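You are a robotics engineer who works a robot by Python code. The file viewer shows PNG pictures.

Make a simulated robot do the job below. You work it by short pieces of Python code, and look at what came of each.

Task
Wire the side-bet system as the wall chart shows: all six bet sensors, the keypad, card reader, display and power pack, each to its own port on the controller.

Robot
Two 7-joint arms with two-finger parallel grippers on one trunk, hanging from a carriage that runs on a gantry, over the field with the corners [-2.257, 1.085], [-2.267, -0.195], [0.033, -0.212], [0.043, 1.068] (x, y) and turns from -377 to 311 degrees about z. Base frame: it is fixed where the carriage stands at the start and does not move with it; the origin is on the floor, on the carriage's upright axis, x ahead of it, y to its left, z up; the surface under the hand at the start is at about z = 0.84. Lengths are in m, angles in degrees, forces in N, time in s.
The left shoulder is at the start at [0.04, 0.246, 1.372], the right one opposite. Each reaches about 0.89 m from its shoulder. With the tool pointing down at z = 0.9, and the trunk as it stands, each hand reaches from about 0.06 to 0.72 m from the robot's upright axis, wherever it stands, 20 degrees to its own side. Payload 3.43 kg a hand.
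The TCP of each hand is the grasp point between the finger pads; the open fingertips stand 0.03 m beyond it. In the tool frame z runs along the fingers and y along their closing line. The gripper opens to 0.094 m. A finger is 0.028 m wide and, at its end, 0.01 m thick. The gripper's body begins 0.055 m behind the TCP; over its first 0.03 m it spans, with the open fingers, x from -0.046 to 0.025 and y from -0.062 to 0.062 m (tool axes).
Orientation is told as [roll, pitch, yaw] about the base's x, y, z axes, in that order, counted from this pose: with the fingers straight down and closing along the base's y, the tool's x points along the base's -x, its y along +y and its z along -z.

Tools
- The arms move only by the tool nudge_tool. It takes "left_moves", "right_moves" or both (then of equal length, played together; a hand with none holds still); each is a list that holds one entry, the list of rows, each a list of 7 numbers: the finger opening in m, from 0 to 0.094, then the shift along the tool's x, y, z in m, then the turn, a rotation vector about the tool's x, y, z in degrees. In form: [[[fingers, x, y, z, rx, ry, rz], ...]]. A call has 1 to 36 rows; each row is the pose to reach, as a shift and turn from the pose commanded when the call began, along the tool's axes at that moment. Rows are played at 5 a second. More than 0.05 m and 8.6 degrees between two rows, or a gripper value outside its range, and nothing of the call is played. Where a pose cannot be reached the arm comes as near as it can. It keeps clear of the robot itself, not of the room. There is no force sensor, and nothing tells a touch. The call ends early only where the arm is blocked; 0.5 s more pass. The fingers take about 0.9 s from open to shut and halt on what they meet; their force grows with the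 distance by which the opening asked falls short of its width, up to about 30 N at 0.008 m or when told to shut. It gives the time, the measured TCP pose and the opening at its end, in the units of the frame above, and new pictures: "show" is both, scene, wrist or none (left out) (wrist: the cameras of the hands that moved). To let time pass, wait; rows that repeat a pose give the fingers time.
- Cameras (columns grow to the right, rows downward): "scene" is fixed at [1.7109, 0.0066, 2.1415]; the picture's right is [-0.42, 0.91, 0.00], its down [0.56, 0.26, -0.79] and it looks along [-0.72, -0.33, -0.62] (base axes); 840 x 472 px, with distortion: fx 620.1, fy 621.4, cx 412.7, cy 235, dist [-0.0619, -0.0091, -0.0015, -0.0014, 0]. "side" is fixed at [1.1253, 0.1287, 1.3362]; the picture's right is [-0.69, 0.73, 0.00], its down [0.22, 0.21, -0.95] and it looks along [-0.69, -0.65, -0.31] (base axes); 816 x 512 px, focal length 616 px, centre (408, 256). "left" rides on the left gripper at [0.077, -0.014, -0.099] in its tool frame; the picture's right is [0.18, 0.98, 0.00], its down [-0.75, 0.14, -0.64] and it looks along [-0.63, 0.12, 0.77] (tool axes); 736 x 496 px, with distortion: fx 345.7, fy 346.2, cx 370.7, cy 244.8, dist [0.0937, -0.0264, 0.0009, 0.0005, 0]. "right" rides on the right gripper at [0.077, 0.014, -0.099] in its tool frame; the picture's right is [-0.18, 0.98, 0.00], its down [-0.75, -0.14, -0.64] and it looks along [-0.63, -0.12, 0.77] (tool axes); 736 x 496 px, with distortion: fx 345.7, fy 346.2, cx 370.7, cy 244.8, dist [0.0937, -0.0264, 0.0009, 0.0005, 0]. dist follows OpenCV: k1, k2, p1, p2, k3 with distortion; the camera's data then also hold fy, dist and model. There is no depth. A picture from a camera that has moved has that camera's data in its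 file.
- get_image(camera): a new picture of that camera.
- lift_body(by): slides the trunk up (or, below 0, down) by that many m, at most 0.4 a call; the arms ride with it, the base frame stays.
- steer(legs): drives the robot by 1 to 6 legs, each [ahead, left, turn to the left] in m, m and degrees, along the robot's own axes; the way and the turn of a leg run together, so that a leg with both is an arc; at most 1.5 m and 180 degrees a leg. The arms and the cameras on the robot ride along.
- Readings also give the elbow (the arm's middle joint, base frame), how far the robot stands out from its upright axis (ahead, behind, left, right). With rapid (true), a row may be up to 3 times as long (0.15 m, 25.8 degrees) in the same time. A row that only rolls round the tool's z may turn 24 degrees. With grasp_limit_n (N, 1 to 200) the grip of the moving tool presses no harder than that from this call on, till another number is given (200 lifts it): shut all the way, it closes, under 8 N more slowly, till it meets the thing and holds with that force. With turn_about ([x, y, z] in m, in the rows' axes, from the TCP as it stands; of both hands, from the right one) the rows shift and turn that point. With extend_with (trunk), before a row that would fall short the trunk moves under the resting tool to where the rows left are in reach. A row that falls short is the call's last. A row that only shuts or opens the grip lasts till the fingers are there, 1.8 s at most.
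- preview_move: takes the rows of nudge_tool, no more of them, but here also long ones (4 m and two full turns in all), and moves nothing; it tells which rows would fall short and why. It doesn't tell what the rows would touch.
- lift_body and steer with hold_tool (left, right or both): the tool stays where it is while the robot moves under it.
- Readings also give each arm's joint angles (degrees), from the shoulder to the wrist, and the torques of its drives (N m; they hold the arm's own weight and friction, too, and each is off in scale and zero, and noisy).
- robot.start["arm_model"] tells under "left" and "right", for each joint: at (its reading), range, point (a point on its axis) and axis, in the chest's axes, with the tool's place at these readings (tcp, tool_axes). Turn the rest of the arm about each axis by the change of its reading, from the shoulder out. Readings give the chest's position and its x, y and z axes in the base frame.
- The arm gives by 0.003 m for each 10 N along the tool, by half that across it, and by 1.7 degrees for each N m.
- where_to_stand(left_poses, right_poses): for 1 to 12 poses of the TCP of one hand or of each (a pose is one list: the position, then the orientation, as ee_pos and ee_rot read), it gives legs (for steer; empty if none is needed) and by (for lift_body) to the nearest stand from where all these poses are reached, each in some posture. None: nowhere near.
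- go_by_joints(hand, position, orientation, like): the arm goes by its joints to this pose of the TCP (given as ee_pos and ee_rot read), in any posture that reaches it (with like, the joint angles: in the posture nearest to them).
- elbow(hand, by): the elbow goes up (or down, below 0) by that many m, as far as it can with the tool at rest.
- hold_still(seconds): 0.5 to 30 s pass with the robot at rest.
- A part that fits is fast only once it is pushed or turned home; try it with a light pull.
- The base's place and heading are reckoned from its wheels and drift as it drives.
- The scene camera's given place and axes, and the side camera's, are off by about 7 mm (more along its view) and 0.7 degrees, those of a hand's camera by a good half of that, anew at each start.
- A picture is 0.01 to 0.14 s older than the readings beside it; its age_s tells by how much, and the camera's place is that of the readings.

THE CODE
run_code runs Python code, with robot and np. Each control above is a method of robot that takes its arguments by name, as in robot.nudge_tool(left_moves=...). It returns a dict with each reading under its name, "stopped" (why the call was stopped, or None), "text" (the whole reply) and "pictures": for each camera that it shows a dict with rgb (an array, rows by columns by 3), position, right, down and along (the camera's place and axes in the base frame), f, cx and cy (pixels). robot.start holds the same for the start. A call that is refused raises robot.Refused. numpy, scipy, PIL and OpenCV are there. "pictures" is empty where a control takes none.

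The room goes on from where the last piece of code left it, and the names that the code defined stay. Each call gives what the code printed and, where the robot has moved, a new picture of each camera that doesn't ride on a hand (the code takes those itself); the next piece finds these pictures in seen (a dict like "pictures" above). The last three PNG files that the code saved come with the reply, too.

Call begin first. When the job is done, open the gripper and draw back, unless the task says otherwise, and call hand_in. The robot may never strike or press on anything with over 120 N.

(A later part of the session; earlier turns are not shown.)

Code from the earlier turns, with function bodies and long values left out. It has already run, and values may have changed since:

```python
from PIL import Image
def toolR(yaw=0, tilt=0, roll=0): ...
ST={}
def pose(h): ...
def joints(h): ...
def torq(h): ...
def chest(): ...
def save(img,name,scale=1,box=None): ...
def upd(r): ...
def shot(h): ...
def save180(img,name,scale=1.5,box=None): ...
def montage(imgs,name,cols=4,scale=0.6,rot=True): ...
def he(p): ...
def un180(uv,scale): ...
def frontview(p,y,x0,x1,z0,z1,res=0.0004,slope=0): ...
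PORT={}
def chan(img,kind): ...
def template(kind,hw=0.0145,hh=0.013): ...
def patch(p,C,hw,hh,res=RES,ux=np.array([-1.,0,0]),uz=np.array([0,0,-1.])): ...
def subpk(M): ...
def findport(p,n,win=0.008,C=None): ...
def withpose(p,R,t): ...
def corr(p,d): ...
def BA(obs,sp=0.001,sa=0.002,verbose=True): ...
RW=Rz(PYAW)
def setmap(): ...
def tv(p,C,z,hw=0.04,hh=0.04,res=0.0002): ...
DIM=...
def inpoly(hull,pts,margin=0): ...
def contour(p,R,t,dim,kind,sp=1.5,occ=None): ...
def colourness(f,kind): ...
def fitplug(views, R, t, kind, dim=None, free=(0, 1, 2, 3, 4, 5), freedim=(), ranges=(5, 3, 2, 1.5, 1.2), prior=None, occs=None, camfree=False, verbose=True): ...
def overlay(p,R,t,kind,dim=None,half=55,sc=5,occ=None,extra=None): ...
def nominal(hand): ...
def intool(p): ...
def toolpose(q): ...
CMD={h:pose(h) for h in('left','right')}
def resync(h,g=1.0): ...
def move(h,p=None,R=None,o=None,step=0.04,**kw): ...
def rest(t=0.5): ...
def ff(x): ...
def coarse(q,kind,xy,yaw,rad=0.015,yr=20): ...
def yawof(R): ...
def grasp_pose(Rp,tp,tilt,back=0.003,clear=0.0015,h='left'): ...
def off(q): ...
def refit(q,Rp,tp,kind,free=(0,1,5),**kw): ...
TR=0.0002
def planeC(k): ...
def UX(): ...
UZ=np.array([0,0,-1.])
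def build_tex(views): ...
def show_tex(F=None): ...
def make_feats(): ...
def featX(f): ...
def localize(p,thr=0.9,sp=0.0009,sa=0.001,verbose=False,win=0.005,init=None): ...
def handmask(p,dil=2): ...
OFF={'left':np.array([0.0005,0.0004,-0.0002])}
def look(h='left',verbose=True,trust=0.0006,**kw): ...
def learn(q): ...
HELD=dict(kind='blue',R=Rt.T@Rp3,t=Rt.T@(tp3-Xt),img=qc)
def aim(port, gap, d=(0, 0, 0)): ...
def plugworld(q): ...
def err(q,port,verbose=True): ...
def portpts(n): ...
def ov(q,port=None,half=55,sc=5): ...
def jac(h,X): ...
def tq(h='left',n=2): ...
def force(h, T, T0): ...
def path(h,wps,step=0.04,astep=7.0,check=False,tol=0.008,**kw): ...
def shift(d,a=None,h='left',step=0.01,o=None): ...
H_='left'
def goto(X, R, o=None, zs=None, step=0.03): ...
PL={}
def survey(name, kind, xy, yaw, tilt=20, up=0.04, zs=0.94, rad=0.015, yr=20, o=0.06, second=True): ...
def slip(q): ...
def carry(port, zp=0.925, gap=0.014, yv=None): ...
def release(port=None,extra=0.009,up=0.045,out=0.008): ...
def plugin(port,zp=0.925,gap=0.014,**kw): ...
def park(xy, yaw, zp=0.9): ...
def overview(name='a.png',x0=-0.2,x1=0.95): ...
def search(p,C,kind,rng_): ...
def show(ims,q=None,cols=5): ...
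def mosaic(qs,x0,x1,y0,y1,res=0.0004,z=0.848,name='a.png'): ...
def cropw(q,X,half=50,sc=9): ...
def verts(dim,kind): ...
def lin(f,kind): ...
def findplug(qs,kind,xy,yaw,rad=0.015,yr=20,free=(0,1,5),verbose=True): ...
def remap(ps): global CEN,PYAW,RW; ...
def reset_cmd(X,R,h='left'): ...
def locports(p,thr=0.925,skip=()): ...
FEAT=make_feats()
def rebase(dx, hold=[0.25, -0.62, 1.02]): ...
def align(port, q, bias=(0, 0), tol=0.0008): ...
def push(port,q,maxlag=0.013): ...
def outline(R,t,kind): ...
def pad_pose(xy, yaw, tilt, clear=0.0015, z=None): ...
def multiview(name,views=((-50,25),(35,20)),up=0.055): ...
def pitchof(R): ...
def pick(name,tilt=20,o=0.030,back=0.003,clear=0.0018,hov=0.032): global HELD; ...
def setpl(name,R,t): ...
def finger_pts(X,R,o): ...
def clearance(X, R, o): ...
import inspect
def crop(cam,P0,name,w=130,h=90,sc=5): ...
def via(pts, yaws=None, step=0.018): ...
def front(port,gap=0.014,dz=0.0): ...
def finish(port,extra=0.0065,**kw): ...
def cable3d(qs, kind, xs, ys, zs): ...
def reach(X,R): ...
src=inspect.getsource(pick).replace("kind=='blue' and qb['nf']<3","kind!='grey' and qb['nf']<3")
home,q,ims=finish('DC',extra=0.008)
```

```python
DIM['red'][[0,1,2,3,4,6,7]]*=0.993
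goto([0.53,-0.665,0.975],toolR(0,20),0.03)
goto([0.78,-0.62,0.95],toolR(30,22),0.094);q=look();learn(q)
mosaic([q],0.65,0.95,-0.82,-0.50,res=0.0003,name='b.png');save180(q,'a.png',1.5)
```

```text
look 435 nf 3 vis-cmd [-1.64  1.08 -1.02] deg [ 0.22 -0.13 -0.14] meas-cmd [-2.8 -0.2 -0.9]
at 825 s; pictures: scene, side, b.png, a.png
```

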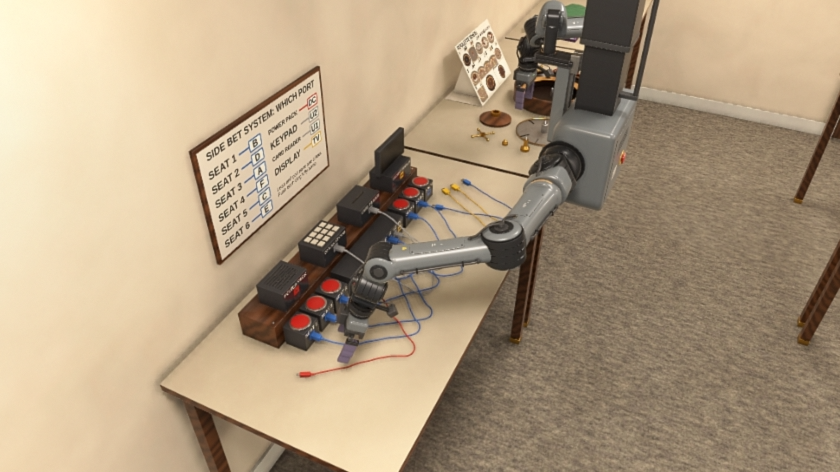

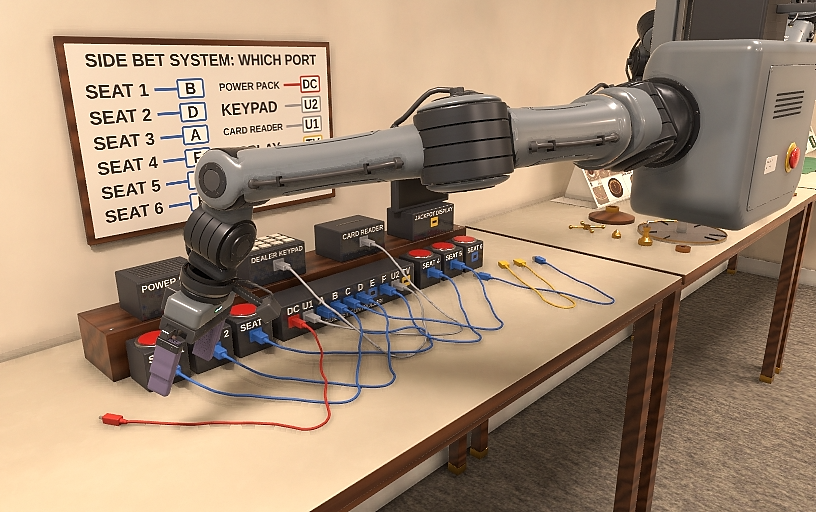

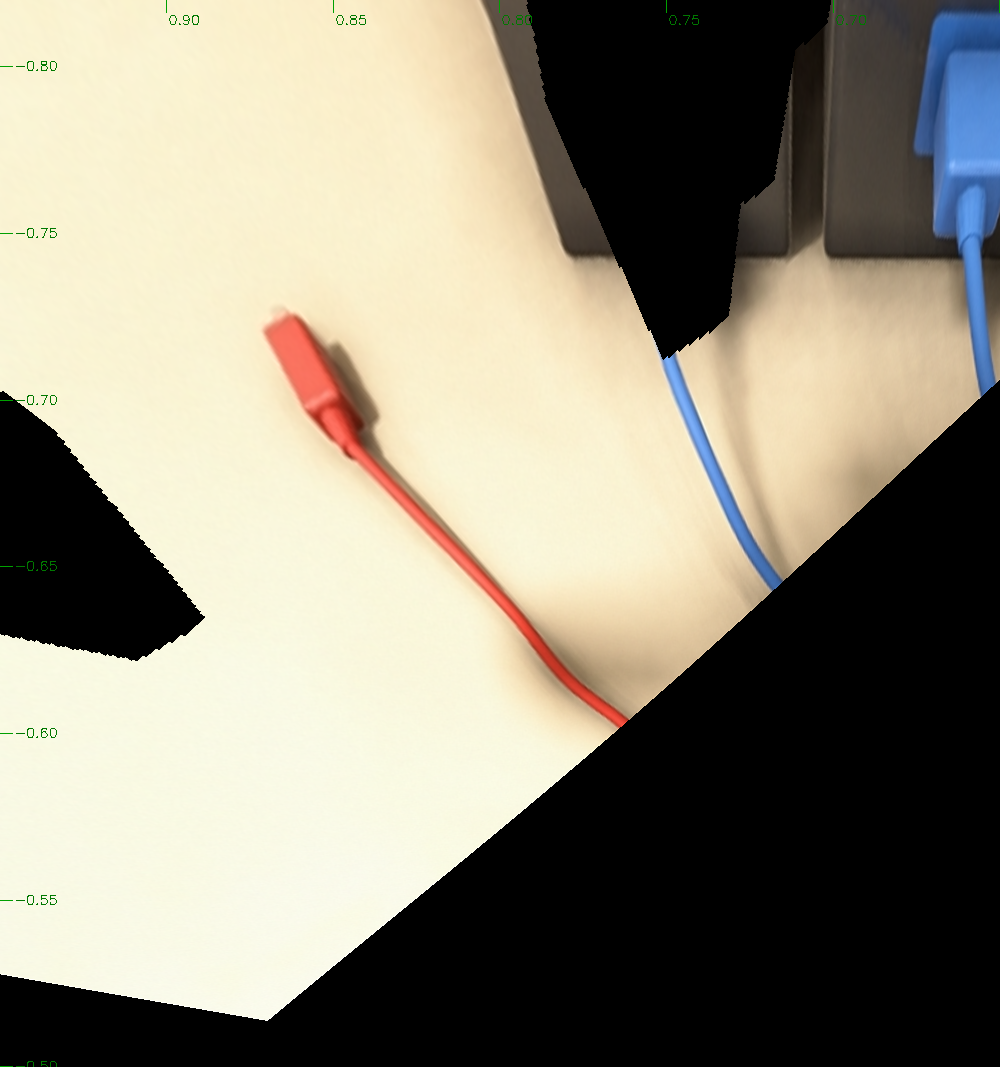

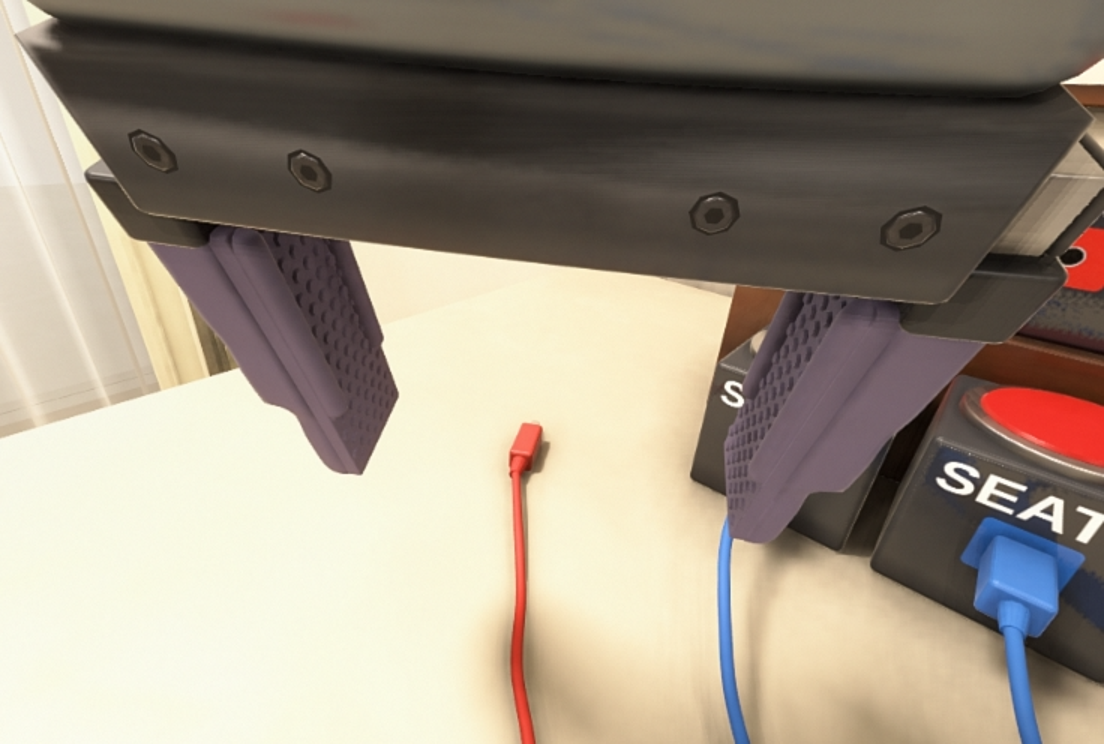

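```python
X,R=pad_pose((0.784,-0.6225),40,6,z=0.872);print(reach(X,R));goto(X,R,0.026);q1=look();print(joints('left'))
X,R=pad_pose((0.784,-0.6225),40,6,clear=0.0008);r=move(H_,X-OFF[H_],R,step=0.008);rest();q=look()
print(pose(H_)[0]-CMD[H_][0],joints('left'));save180(q,'c.png',1.0)
assert not r.get('bad')
move(H_,o=0.0);rest();print(ST['left_opening']);assert 0.0025<ST['left_opening']<0.005
w=[]
for xy,yw,c in(((0.783,-0.621),40,0.005),((0.74,-0.552),34,0.005),((0.74,-0.552),34,0.002)):
    X,R=pad_pose(xy,yw,6,clear=c);w.append((X-OFF[H_],R,None,0.01))
r=path(H_,w);move(H_,o=0.02);rest()
move(H_,CMD[H_][0]+[0,0,0.05],step=0.015)
goto([0.78,-0.61,0.94],toolR(28,22),0.094);q=look();learn(q)
mosaic([q],0.65,0.95,-0.82,-0.50,res=0.0003,name='b.png');save180(q,'a.png',1.5)
```

```text
0
look 436 nf 0 vis-cmd [-1.63 -0.01 -0.77] deg [-0.25  0.18 -0.1 ] meas-cmd [-1.4 -0.8  0.2]
[ 74.7  66.4 -80.9  21.7 -76.5   2.8  87.7]
look 437 nf 0 vis-cmd [-1.53  0.53 -0.73] deg [-0.25  0.07 -0.15] meas-cmd [-1.2 -1.9  0.8]
[-0.0012 -0.0019  0.0008] [ 72.2  64.3 -86.7  19.9 -72.2   9.7  89.8]
0.0028
look 438 nf 2 vis-cmd [0.29 0.38 0.23] deg [ 0.09 -0.12  0.22] meas-cmd [ 0.6 -1.5  0.6]
at 837 s; pictures: scene, side, c.png, b.png, a.png
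```

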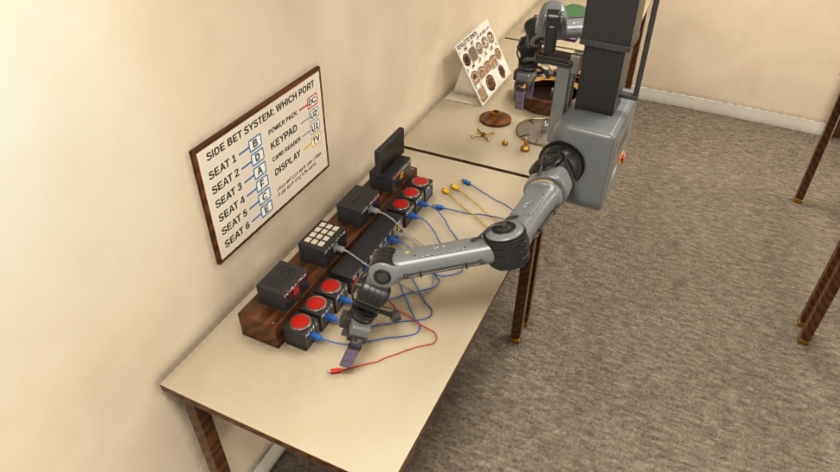

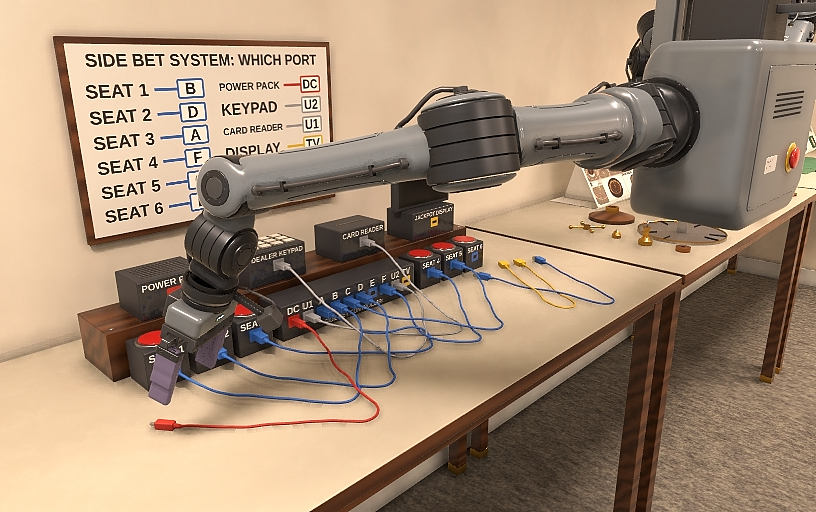

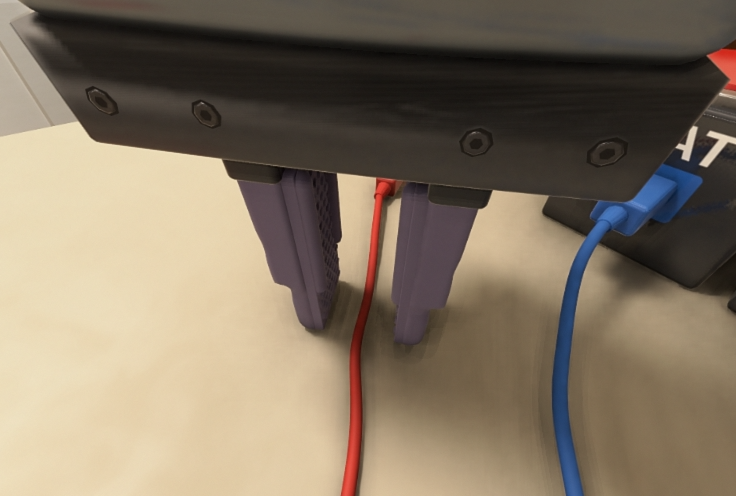

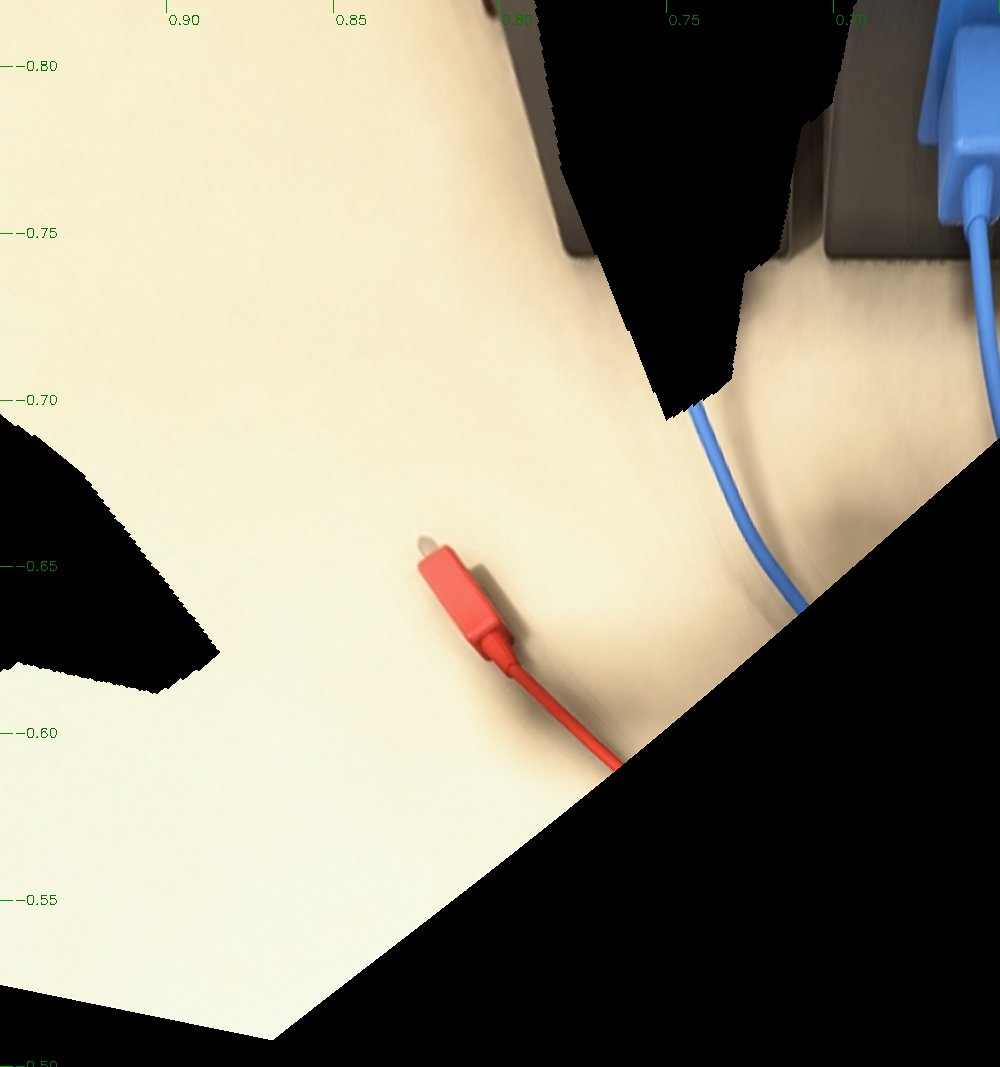

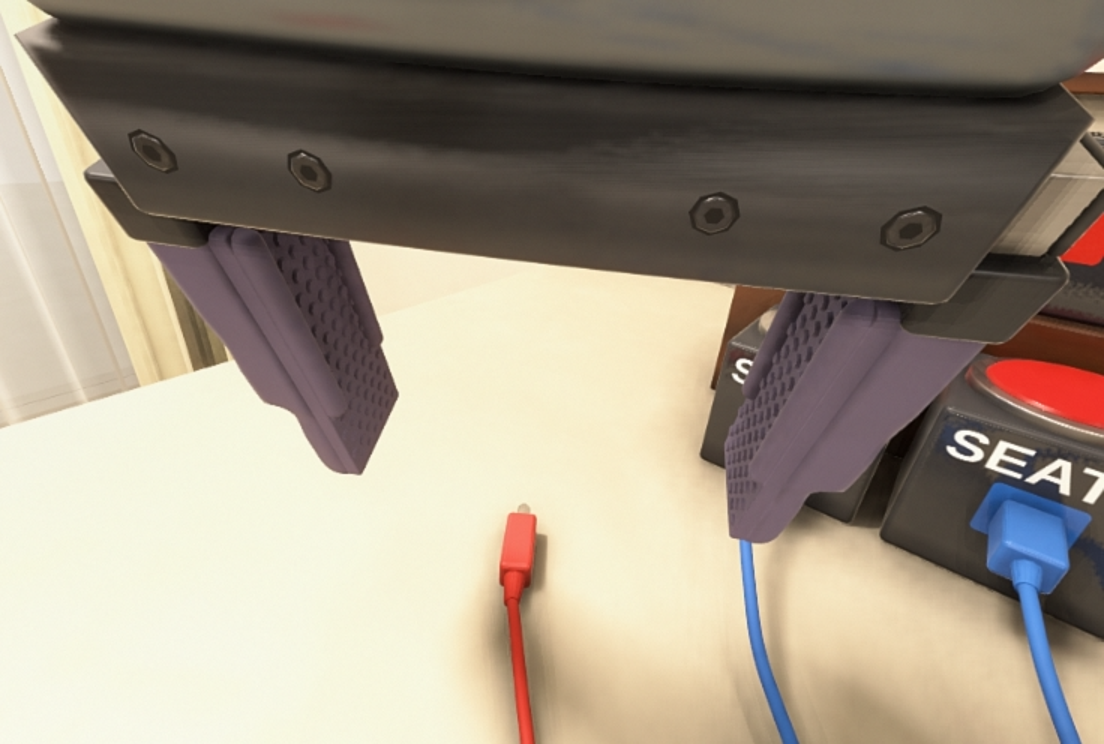

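```python
q,im=survey('rL','red',(0.810,-0.639),33,zs=0.92,o=0.05)
ims=pick('rL',tilt=17,o=0.026,back=0.0025,clear=0.0017);print(joints('left'))
X,R=aim('PP',-0.02);print(reach(X-OFF[H_],R))
q=via([[0.812,-0.65,0.885],[0.75,-0.66,0.94],[0.695,-0.70,0.968],front('PP',0.06,0.003),front('PP',0.03)],[33,15,None,None,None],step=0.014)
print(joints('left'));err(q,'PP')
show([im]+ims+[ov(q,'PP',sc=4)],q);crop('side',[0.66,-0.68,0.90],'c.png',w=200,h=130,sc=3)
```

```text
look 439 nf 3 vis-cmd [ 1.51  3.56 -2.12] deg [-0.1   0.29 -0.03] meas-cmd [ 0.5  2.4 -2.1]
red t [ 817.7557 -648.9563  848.3504] pitch,roll,yaw [ 0.    0.   34.62] inl 0.98 n 132 
red t [ 816.8866 -647.8075  849.7167] pitch,roll,yaw [ 1.8  -0.19 34.75] inl 1.00 n 131 
look 440 nf 0 vis-cmd [-0.4   0.02  0.14] deg [-0.13  0.21 -0.01] meas-cmd [-0.2  0.8 -0.7]
red t [ 817.3537 -651.5002  848.3504] pitch,roll,yaw [ 0.    0.   34.86] inl 0.50 n 132 
look 441 nf 0 vis-cmd [-0.95 -0.5  -1.88] deg [-0.07  0.16 -0.24] meas-cmd [-1.  -1.  -1.8]
red t [ 816.6625 -650.6364  848.5132] pitch,roll,yaw [ 0.    0.   34.51] inl 0.78 n 136 
red t [ 813.4204 -653.7794  848.5273] pitch,roll,yaw [-0.    0.18 34.62] inl 0.93 n 29 
  open 0.0106 held t [-11.17  -0.92  29.88] before [-10.46  -0.92  29.66]
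[ 57.6  80.  -73.5  49.6 -57.8   3.7  98.3]
0
look 443 nf 8 vis-cmd [-1.35  0.17 -1.73] deg [-0.1  -0.03 -0.15] meas-cmd [-0.1 -0.6 -1.1]
  slip [0.73 0.82 0.82]
[ 79.9  63.7 -67.3  38.6 -79.4  -6.2  63.9]
  tip-port mm (side,out,up) [-2.9  26.55  0.43] deg [-0.1  -0.03 -0.15]
at 849 s; pictures: scene, side, b.png, a.png, c.png
```

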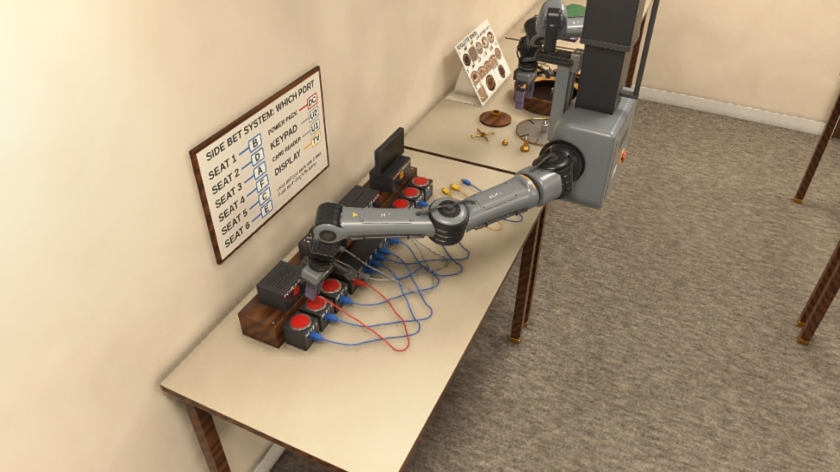

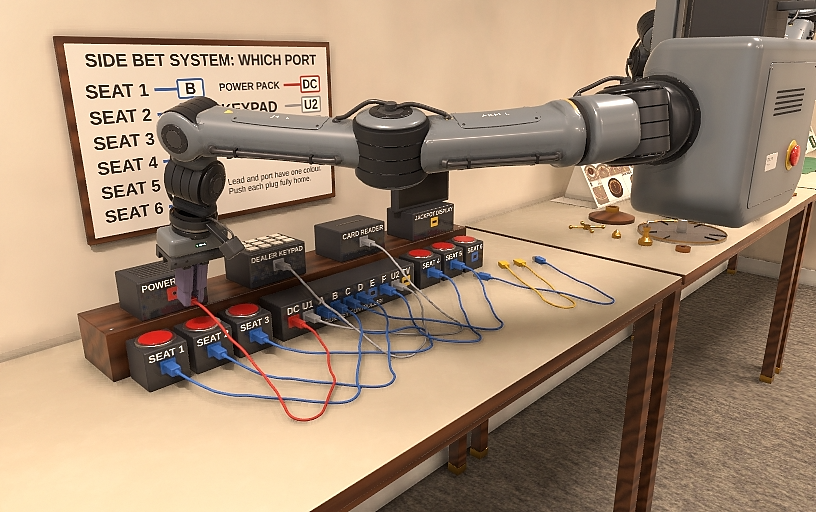

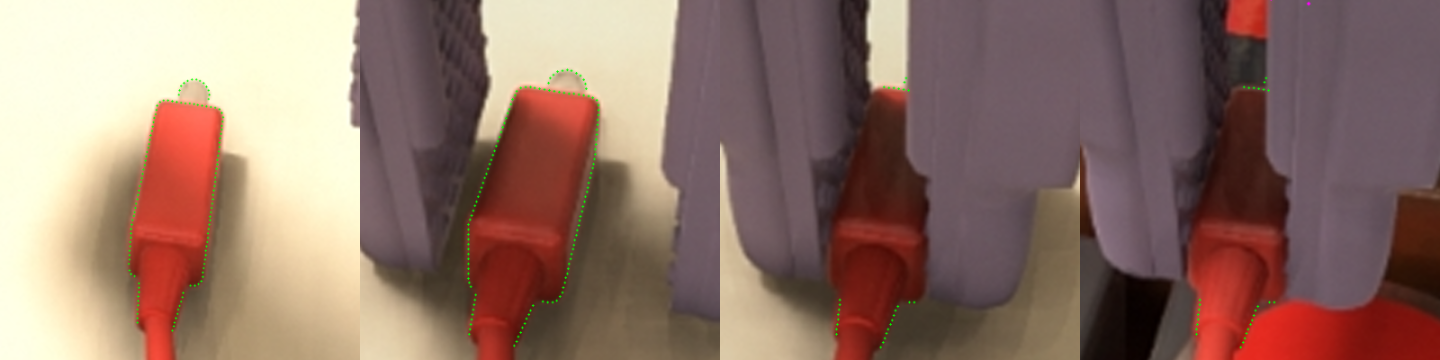

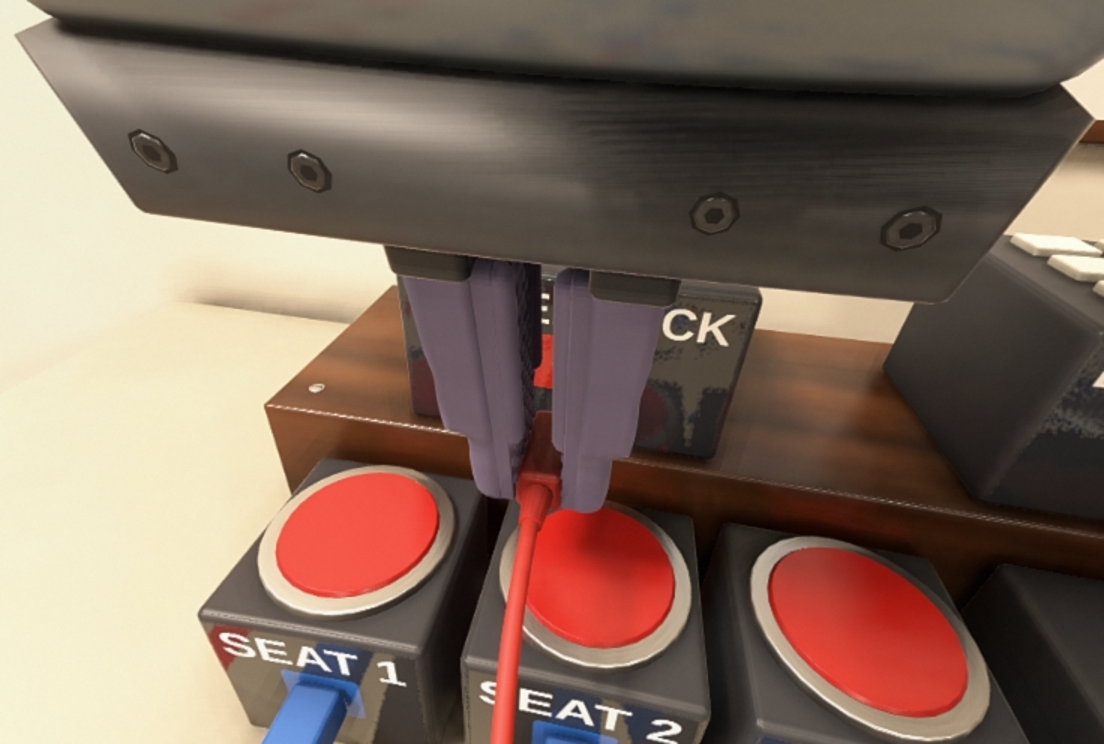

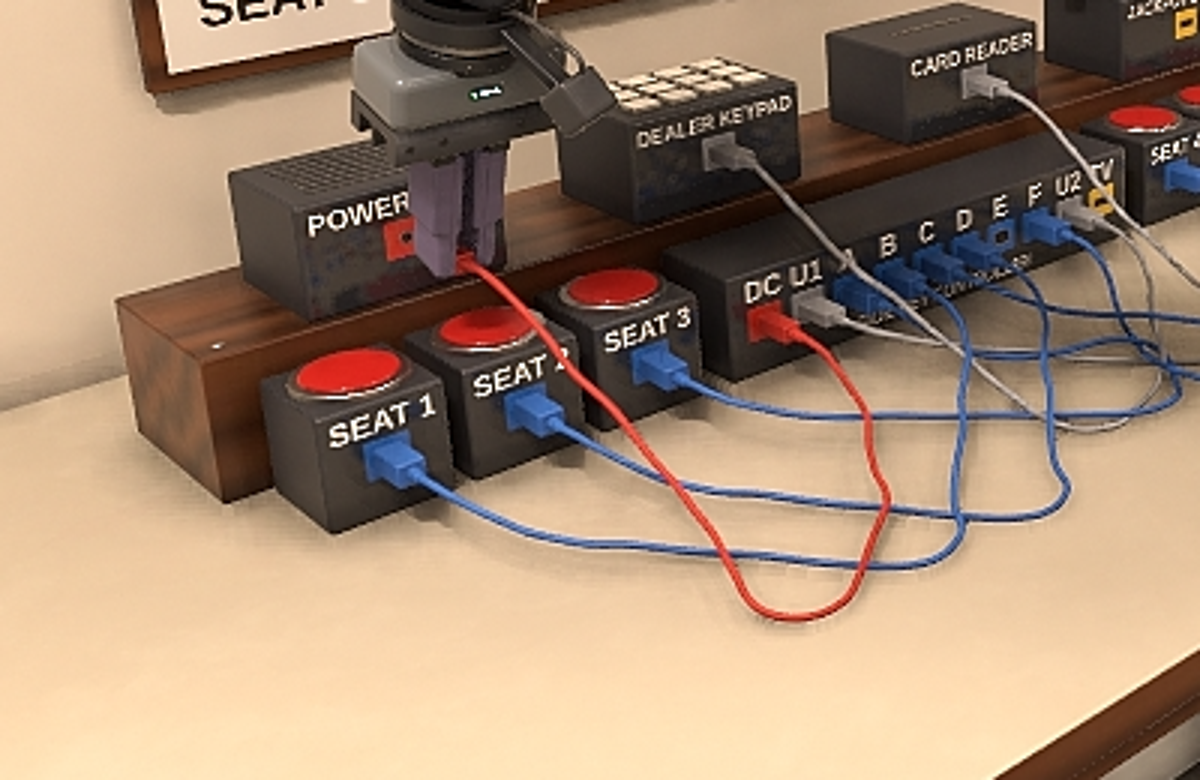

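```python
X,R=aim('PP',0.014);move(H_,X-OFF[H_],R,step=0.01);rest();q=look();learn(q);err(q,'PP');im0=ov(q,'PP',sc=5)
q=align('PP',q);print(joints('left'))
show([im0,ov(q,'PP',sc=5)],q)
X,R=aim('PP',-0.0091);P_=finger_pts(X,R,0.0106);print('finger to face',((P_-PORT['PP'])@RW)[:,1].min())
```

```text
look 444 nf 6 vis-cmd [-0.21  0.64 -0.72] deg [-0.08 -0.04 -0.14] meas-cmd [ 0.6  1.3 -1.1]
  tip-port mm (side,out,up) [ 1.09 14.44  1.05] deg [-0.08 -0.05 -0.14]
look 445 nf 0 vis-cmd [ 0.11  0.36 -0.6 ] deg [-0.01 -0.01 -0.17] meas-cmd [ 1.5  0.8 -0.4]
  tip-port mm (side,out,up) [0.24 6.72 0.12] deg [-0.01 -0.01 -0.17]
look 446 nf 0 vis-cmd [ 0.3   0.4  -0.67] deg [-0.02  0.01 -0.13] meas-cmd [1.2 0.5 0.1]
  tip-port mm (side,out,up) [ 0.28  3.4  -0.  ] deg [-0.02  0.01 -0.13]
look 447 nf 0 vis-cmd [-0.12  0.44 -0.68] deg [-0.16 -0.1  -0.05] meas-cmd [ 0.1 -0.7 -0.3]
  tip-port mm (side,out,up) [-0.17  1.9   0.07] deg [-0.16 -0.11 -0.05]
look 448 nf 0 vis-cmd [ 0.01  0.3  -0.2 ] deg [-0.1   0.01 -0.09] meas-cmd [-0.6  0.5 -0.6]
  tip-port mm (side,out,up) [-0.06  3.8   0.52] deg [-0.1   0.01 -0.09]
look 449 nf 0 vis-cmd [-0.42  0.56  0.09] deg [-0.15 -0.07 -0.07] meas-cmd [-0.  -0.9  0. ]
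  tip-port mm (side,out,up) [-0.5   2.12  0.71] deg [-0.15 -0.07 -0.07]
look 450 nf 0 vis-cmd [-0.45 -0.02 -0.21] deg [-0.07 -0.06 -0.26] meas-cmd [ 0.2 -0.7  1.5]
  tip-port mm (side,out,up) [-0.5   3.53  0.19] deg [-0.07 -0.06 -0.26]
look 451 nf 0 vis-cmd [-0.15  0.42  0.03] deg [-0.09 -0.1  -0.1 ] meas-cmd [-0.7 -0.9  0.1]
  tip-port mm (side,out,up) [0.09 2.05 0.32] deg [-0.09 -0.11 -0.1 ]
  not well aligned
[ 88.6  52.6 -80.8  17.7 -77.4   1.4  56.3]
finger to face 0.0002287027902272639
at 858 s; pictures: scene, side, b.png, a.png
```

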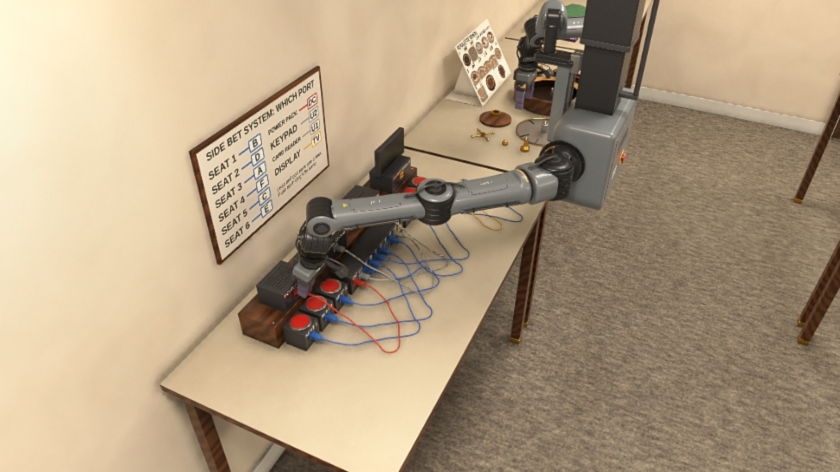

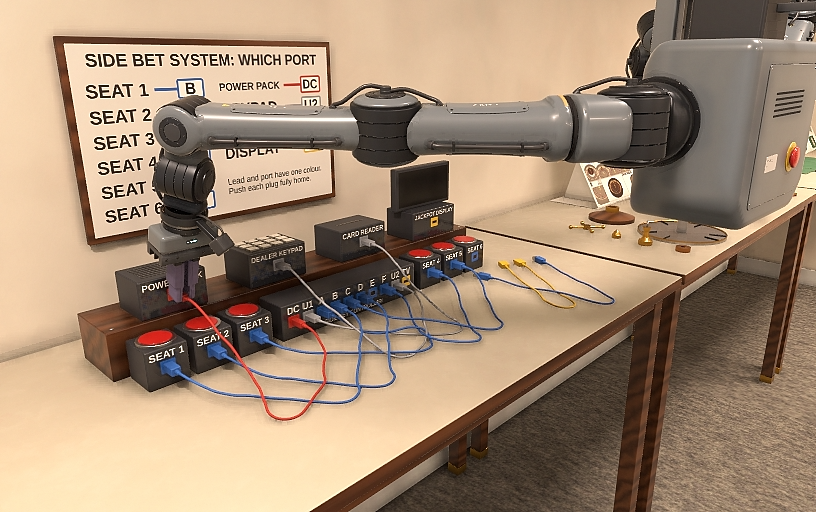

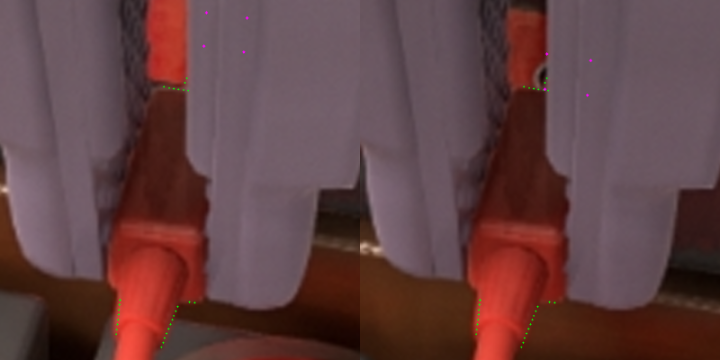

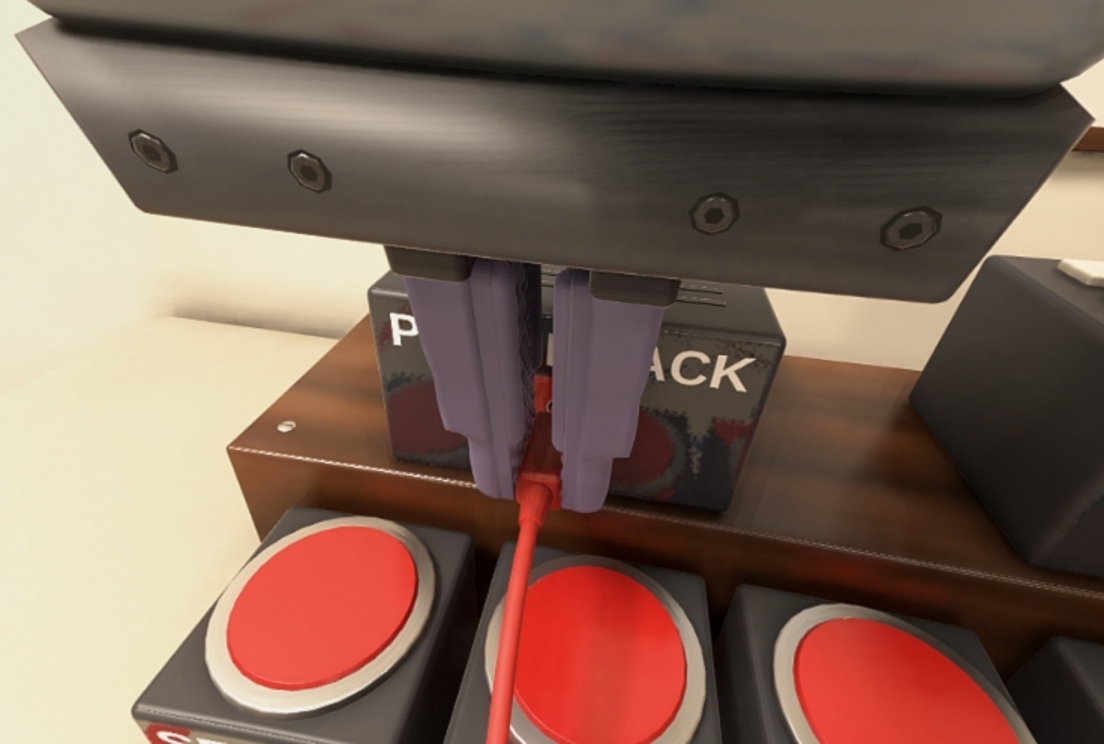

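```python
p,R=CMD[H_]
for d in(0.012,0.018,0.024,0.03): path(H_,[(p+[0,-d,0],R,None,0.004)],check=True)
print(ST['chest position'],ST['robot x, y, heading'])
```

```text
every row is in reach
every row is in reach
every row is in reach
every row is in reach
[0.0256, -0.2061, 1.2426] [0.0275, -0.2069, -92.4]
at 858 s; pictures: scene, side
```

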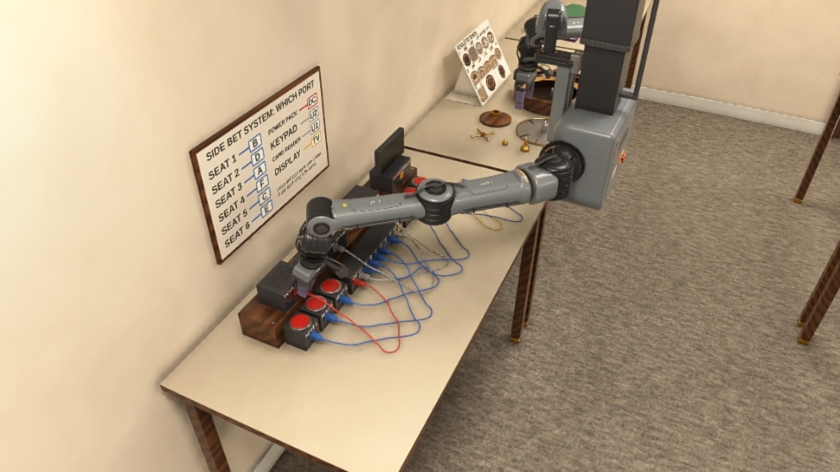

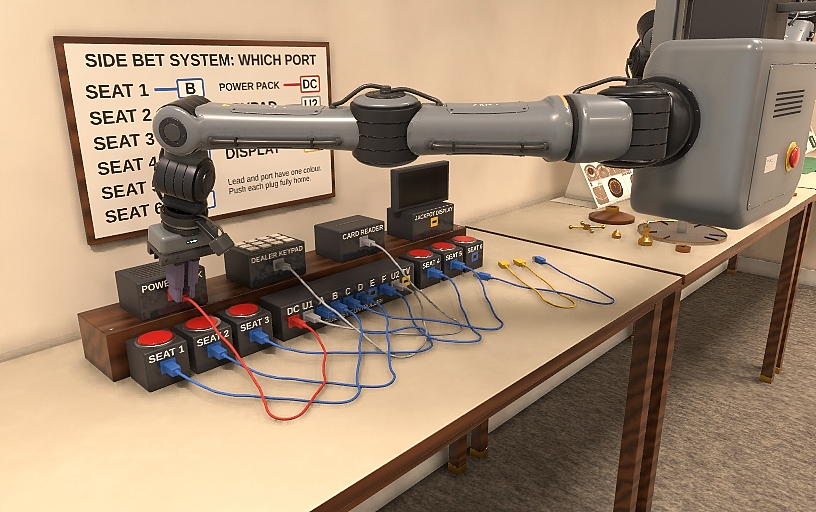

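```python
q=via([front('PP',0.03),front('PP',0.075,0.005)],step=0.012)
r=upd(robot.steer(legs=[[0,0,-20]],hold_tool='left'));print(r['text'][:900]);resync('right');resync('left')
```

```text
look 452 nf 14 vis-cmd [-0.84  2.4   0.2 ] deg [-0.07 -0.02 -0.15] meas-cmd [0.3 0.3 0.7]
  slip [0.77 0.7  0.84]
clock: 863.9
left_ee_pos: [0.6889, -0.724, 0.9934]
left_ee_rot: [-0.1, -16.9, -90.6]
left_opening: 0.0107
left_joint angles: [72.5, 110.9, -81.4, 73.4, -67.6, 12.1, 78.4]
left_joint torques: [-0.04, 6.43, 10.85, -0.36, 0.46, 0.1, 0.21]
left_elbow: [0.5734, -0.3847, 1.2758]
right_ee_pos: [-0.4875, -0.3609, 1.1372]
right_ee_rot: [0.0, 0.1, -112.7]
right_opening: 0.0938
right_joint angles: [-2.1, 118.5, 16.4, 125.8, -83.0, 30.7, 132.5]
right_joint torques: [6.89, 12.75, 7.62, -4.12, 0.14, -0.14, -0.03]
right_elbow: [-0.5049, -0.0698, 1.408]
trunk travel left (down, up): [-0.394, 0.387]
robot x, y, heading: [0.023, -0.2082, -112.6]
stands out: [0.395, 0.123, 0.86, 0.624]
chest position: [0.0254, -0.2072, 1.2408]
chest axes: [[-0.3853, -0.9228, 0.0], [0.9228, -0.3853, 0.0], [0.0, 0.0, 1.0]]
at 864 s; pictures: scene, side
```

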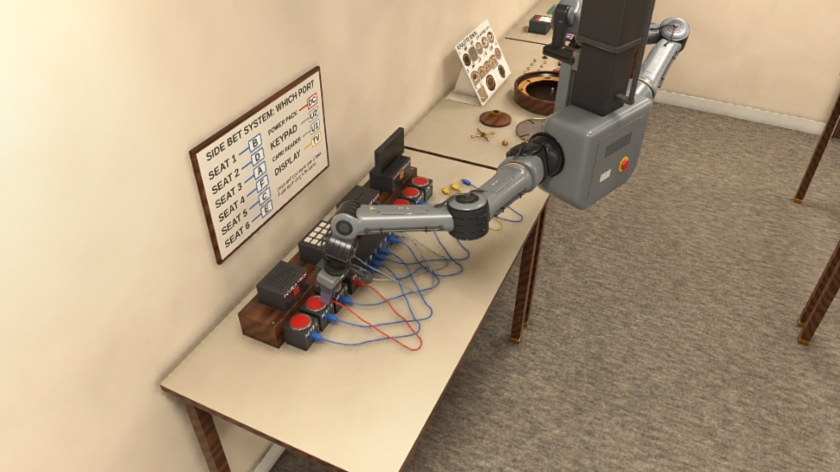

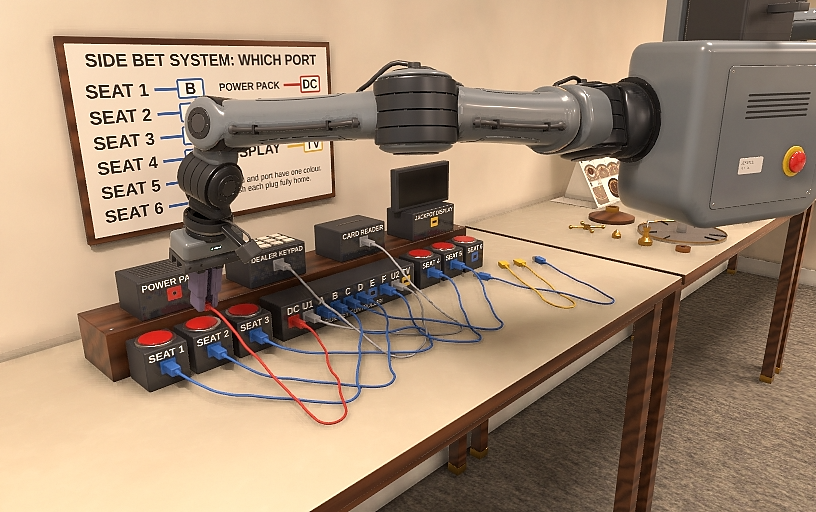

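```python
X,R=aim('PP',0.075,(0,0,0.005));reset_cmd(X,R);OFF['left']=np.zeros(3);ps=[shot('left')]
for d in([-0.02,0,0.005],[0.0,0.012,0.01]):
    goto(X+d,R);ps.append(shot('left'))
remap(ps)
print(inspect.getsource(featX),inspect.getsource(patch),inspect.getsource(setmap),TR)
print([{k:v for k,v in f.items() if k!='T'} for f in FEAT if f['name'] in('PP','DP')])
```

```text
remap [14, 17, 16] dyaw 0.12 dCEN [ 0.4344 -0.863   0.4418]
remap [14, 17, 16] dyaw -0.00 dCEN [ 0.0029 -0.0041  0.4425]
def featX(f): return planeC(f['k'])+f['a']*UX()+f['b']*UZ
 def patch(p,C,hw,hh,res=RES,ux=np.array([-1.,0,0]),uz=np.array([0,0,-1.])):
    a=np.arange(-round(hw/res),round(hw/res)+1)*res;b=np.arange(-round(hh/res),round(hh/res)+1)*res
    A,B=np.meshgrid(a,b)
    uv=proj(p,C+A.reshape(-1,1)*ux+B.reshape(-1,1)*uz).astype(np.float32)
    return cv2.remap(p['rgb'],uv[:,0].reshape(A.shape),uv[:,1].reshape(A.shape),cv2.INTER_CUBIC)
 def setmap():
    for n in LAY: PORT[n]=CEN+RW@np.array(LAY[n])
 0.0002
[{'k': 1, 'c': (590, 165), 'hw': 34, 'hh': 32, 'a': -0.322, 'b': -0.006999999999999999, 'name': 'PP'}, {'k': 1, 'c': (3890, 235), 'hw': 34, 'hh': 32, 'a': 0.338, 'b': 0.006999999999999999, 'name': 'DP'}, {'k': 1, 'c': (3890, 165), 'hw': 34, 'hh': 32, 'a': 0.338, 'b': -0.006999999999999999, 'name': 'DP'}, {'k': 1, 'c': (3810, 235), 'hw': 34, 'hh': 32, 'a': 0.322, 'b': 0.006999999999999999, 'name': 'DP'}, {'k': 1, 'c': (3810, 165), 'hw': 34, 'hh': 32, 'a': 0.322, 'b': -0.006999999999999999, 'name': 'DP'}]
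at 867 s; pictures: scene, side
```

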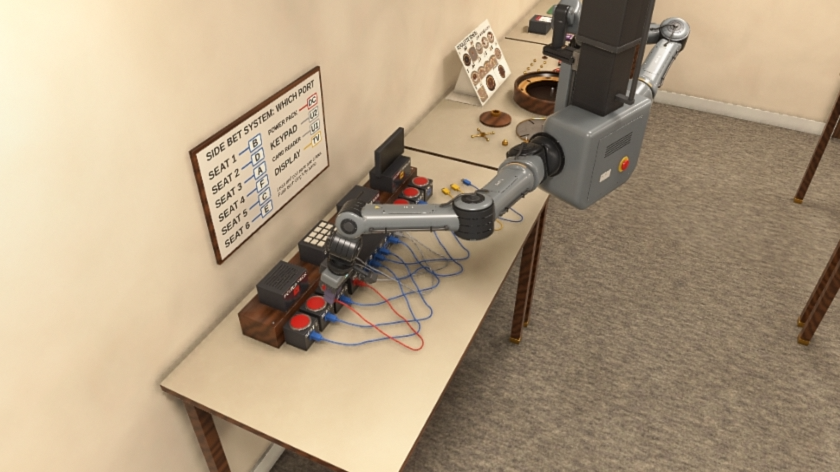

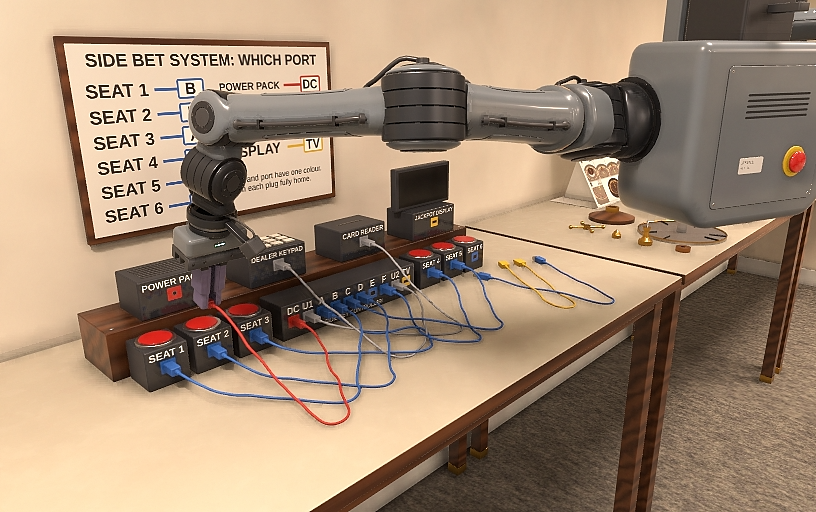

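```python
X,R=aim('PP',0.05,(-0.075,0,0.012));goto(X,R);qa=look();learn(qa)
print(FEAT[0]['T'].shape,FEAT[0]['T'].dtype,planeC(1),UX(),UZ,PORT['PP'])
im=patch(qa,PORT['PP'],0.06,0.035,TR,UX(),UZ)
Image.fromarray(im).resize((im.shape[1]*2,im.shape[0]*2),Image.BICUBIC).save('b.png');save180(qa,'a.png',1.2)
```

```text
look 456 nf 24 vis-cmd [ 0.52  0.7  -0.29] deg [0.06 0.19 0.21] meas-cmd [ 0.4  0.  -0.6]
(65, 69, 3) float32 [ 0.3582 -0.8258  0.9624] [-1.      0.0045  0.    ] [ 0.  0. -1.] [ 0.6882 -0.8273  0.9624]
at 869 s; pictures: scene, side, b.png, a.png
```

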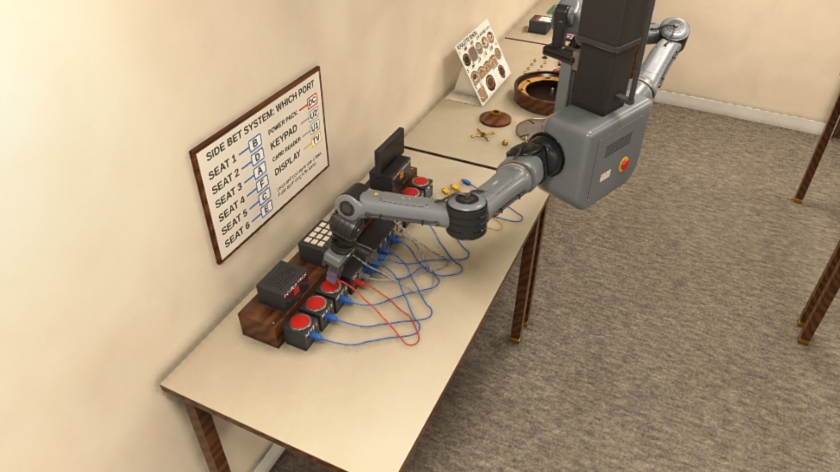

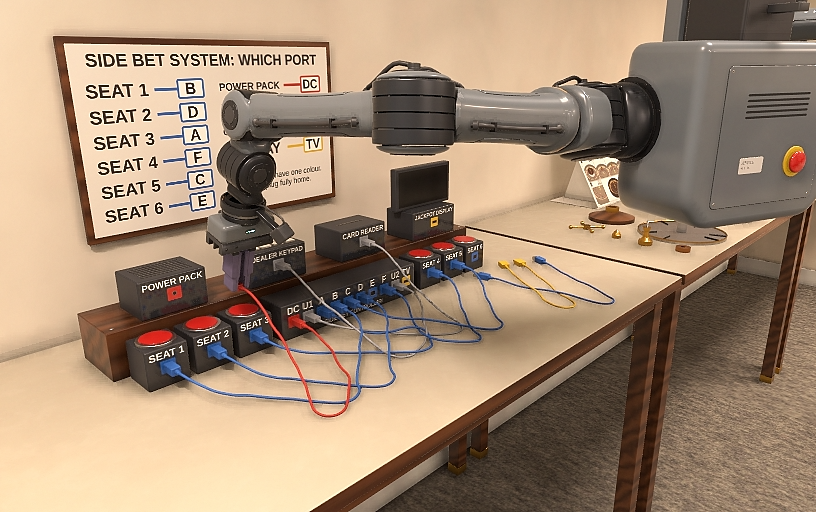

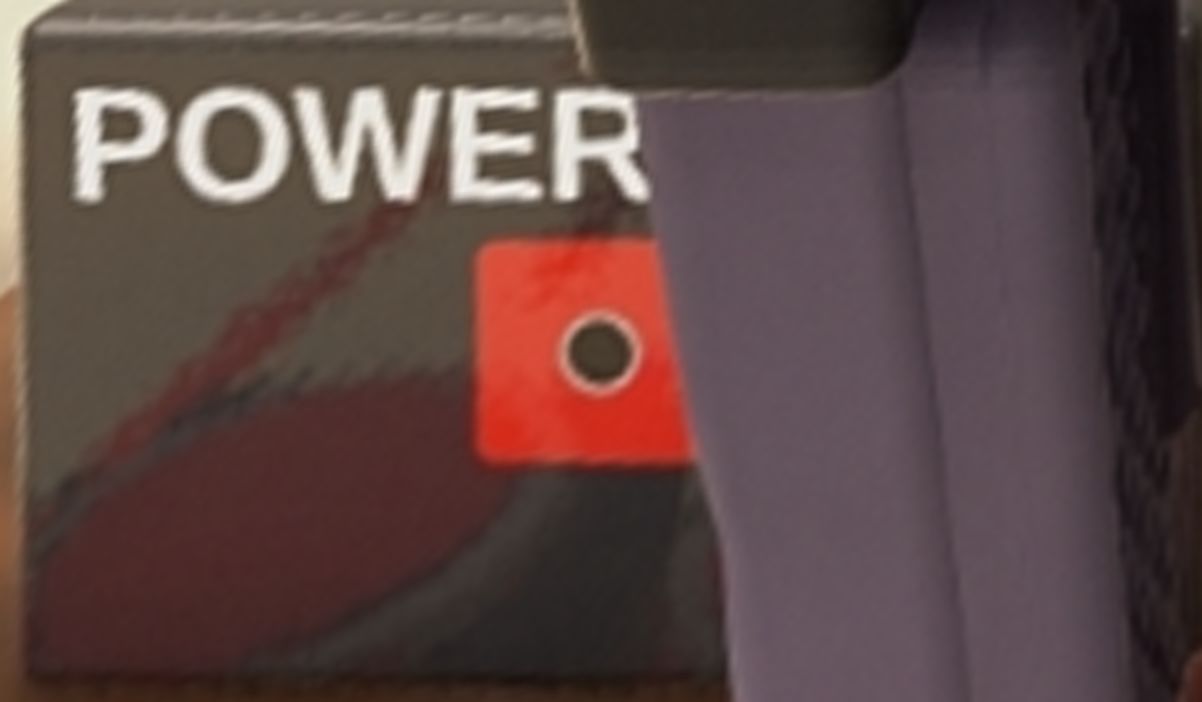

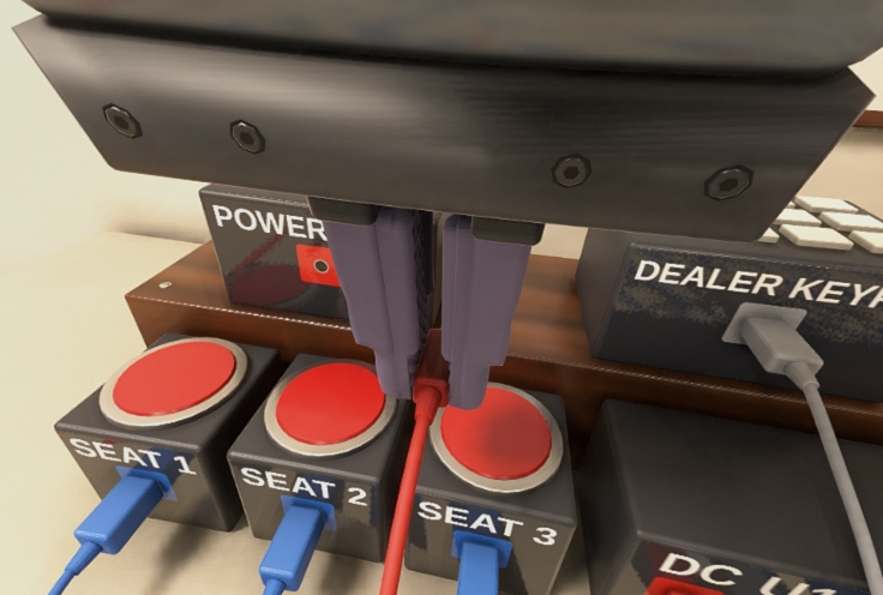

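```python
def addfeat(q,port,da,db,hw,hh,name=None):
    # a patch of the face around PORT+da*UX+db*UZ becomes a map feature
    C=PORT[port]+da*UX()+db*UZ;k=1 if PORT[port][2]>0.92 else 0;d=C-planeC(k)
    T=patch(q,C,hw*TR,hh*TR,TR,UX(),UZ).astype(np.float32)
    FEAT.append(dict(k=k,hw=hw,hh=hh,a=float(d@UX()),b=float(d@UZ),name=port,T=T));return T
Ts=[addfeat(qa,'PP',da,-0.0207,24,34) for da in(-0.049,-0.037)]
X,R=aim('PP',0.05,(0.055,0,0.012));goto(X,R);qb=look();learn(qb)
im=patch(qb,PORT['PP'],0.06,0.035,TR,UX(),UZ)
Image.fromarray(im).resize((im.shape[1]*2,im.shape[0]*2),Image.BICUBIC).save('b.png');print(joints('left'))
```

```text
look 457 nf 13 vis-cmd [-0.06  0.53 -2.16] deg [-0.01  0.23  0.2 ] meas-cmd [ 0.3 -0.5 -1.8]
[ 62.4  99.1 -70.   45.6 -72.5  16.3  63.3]
at 871 s; pictures: scene, side, b.png
```

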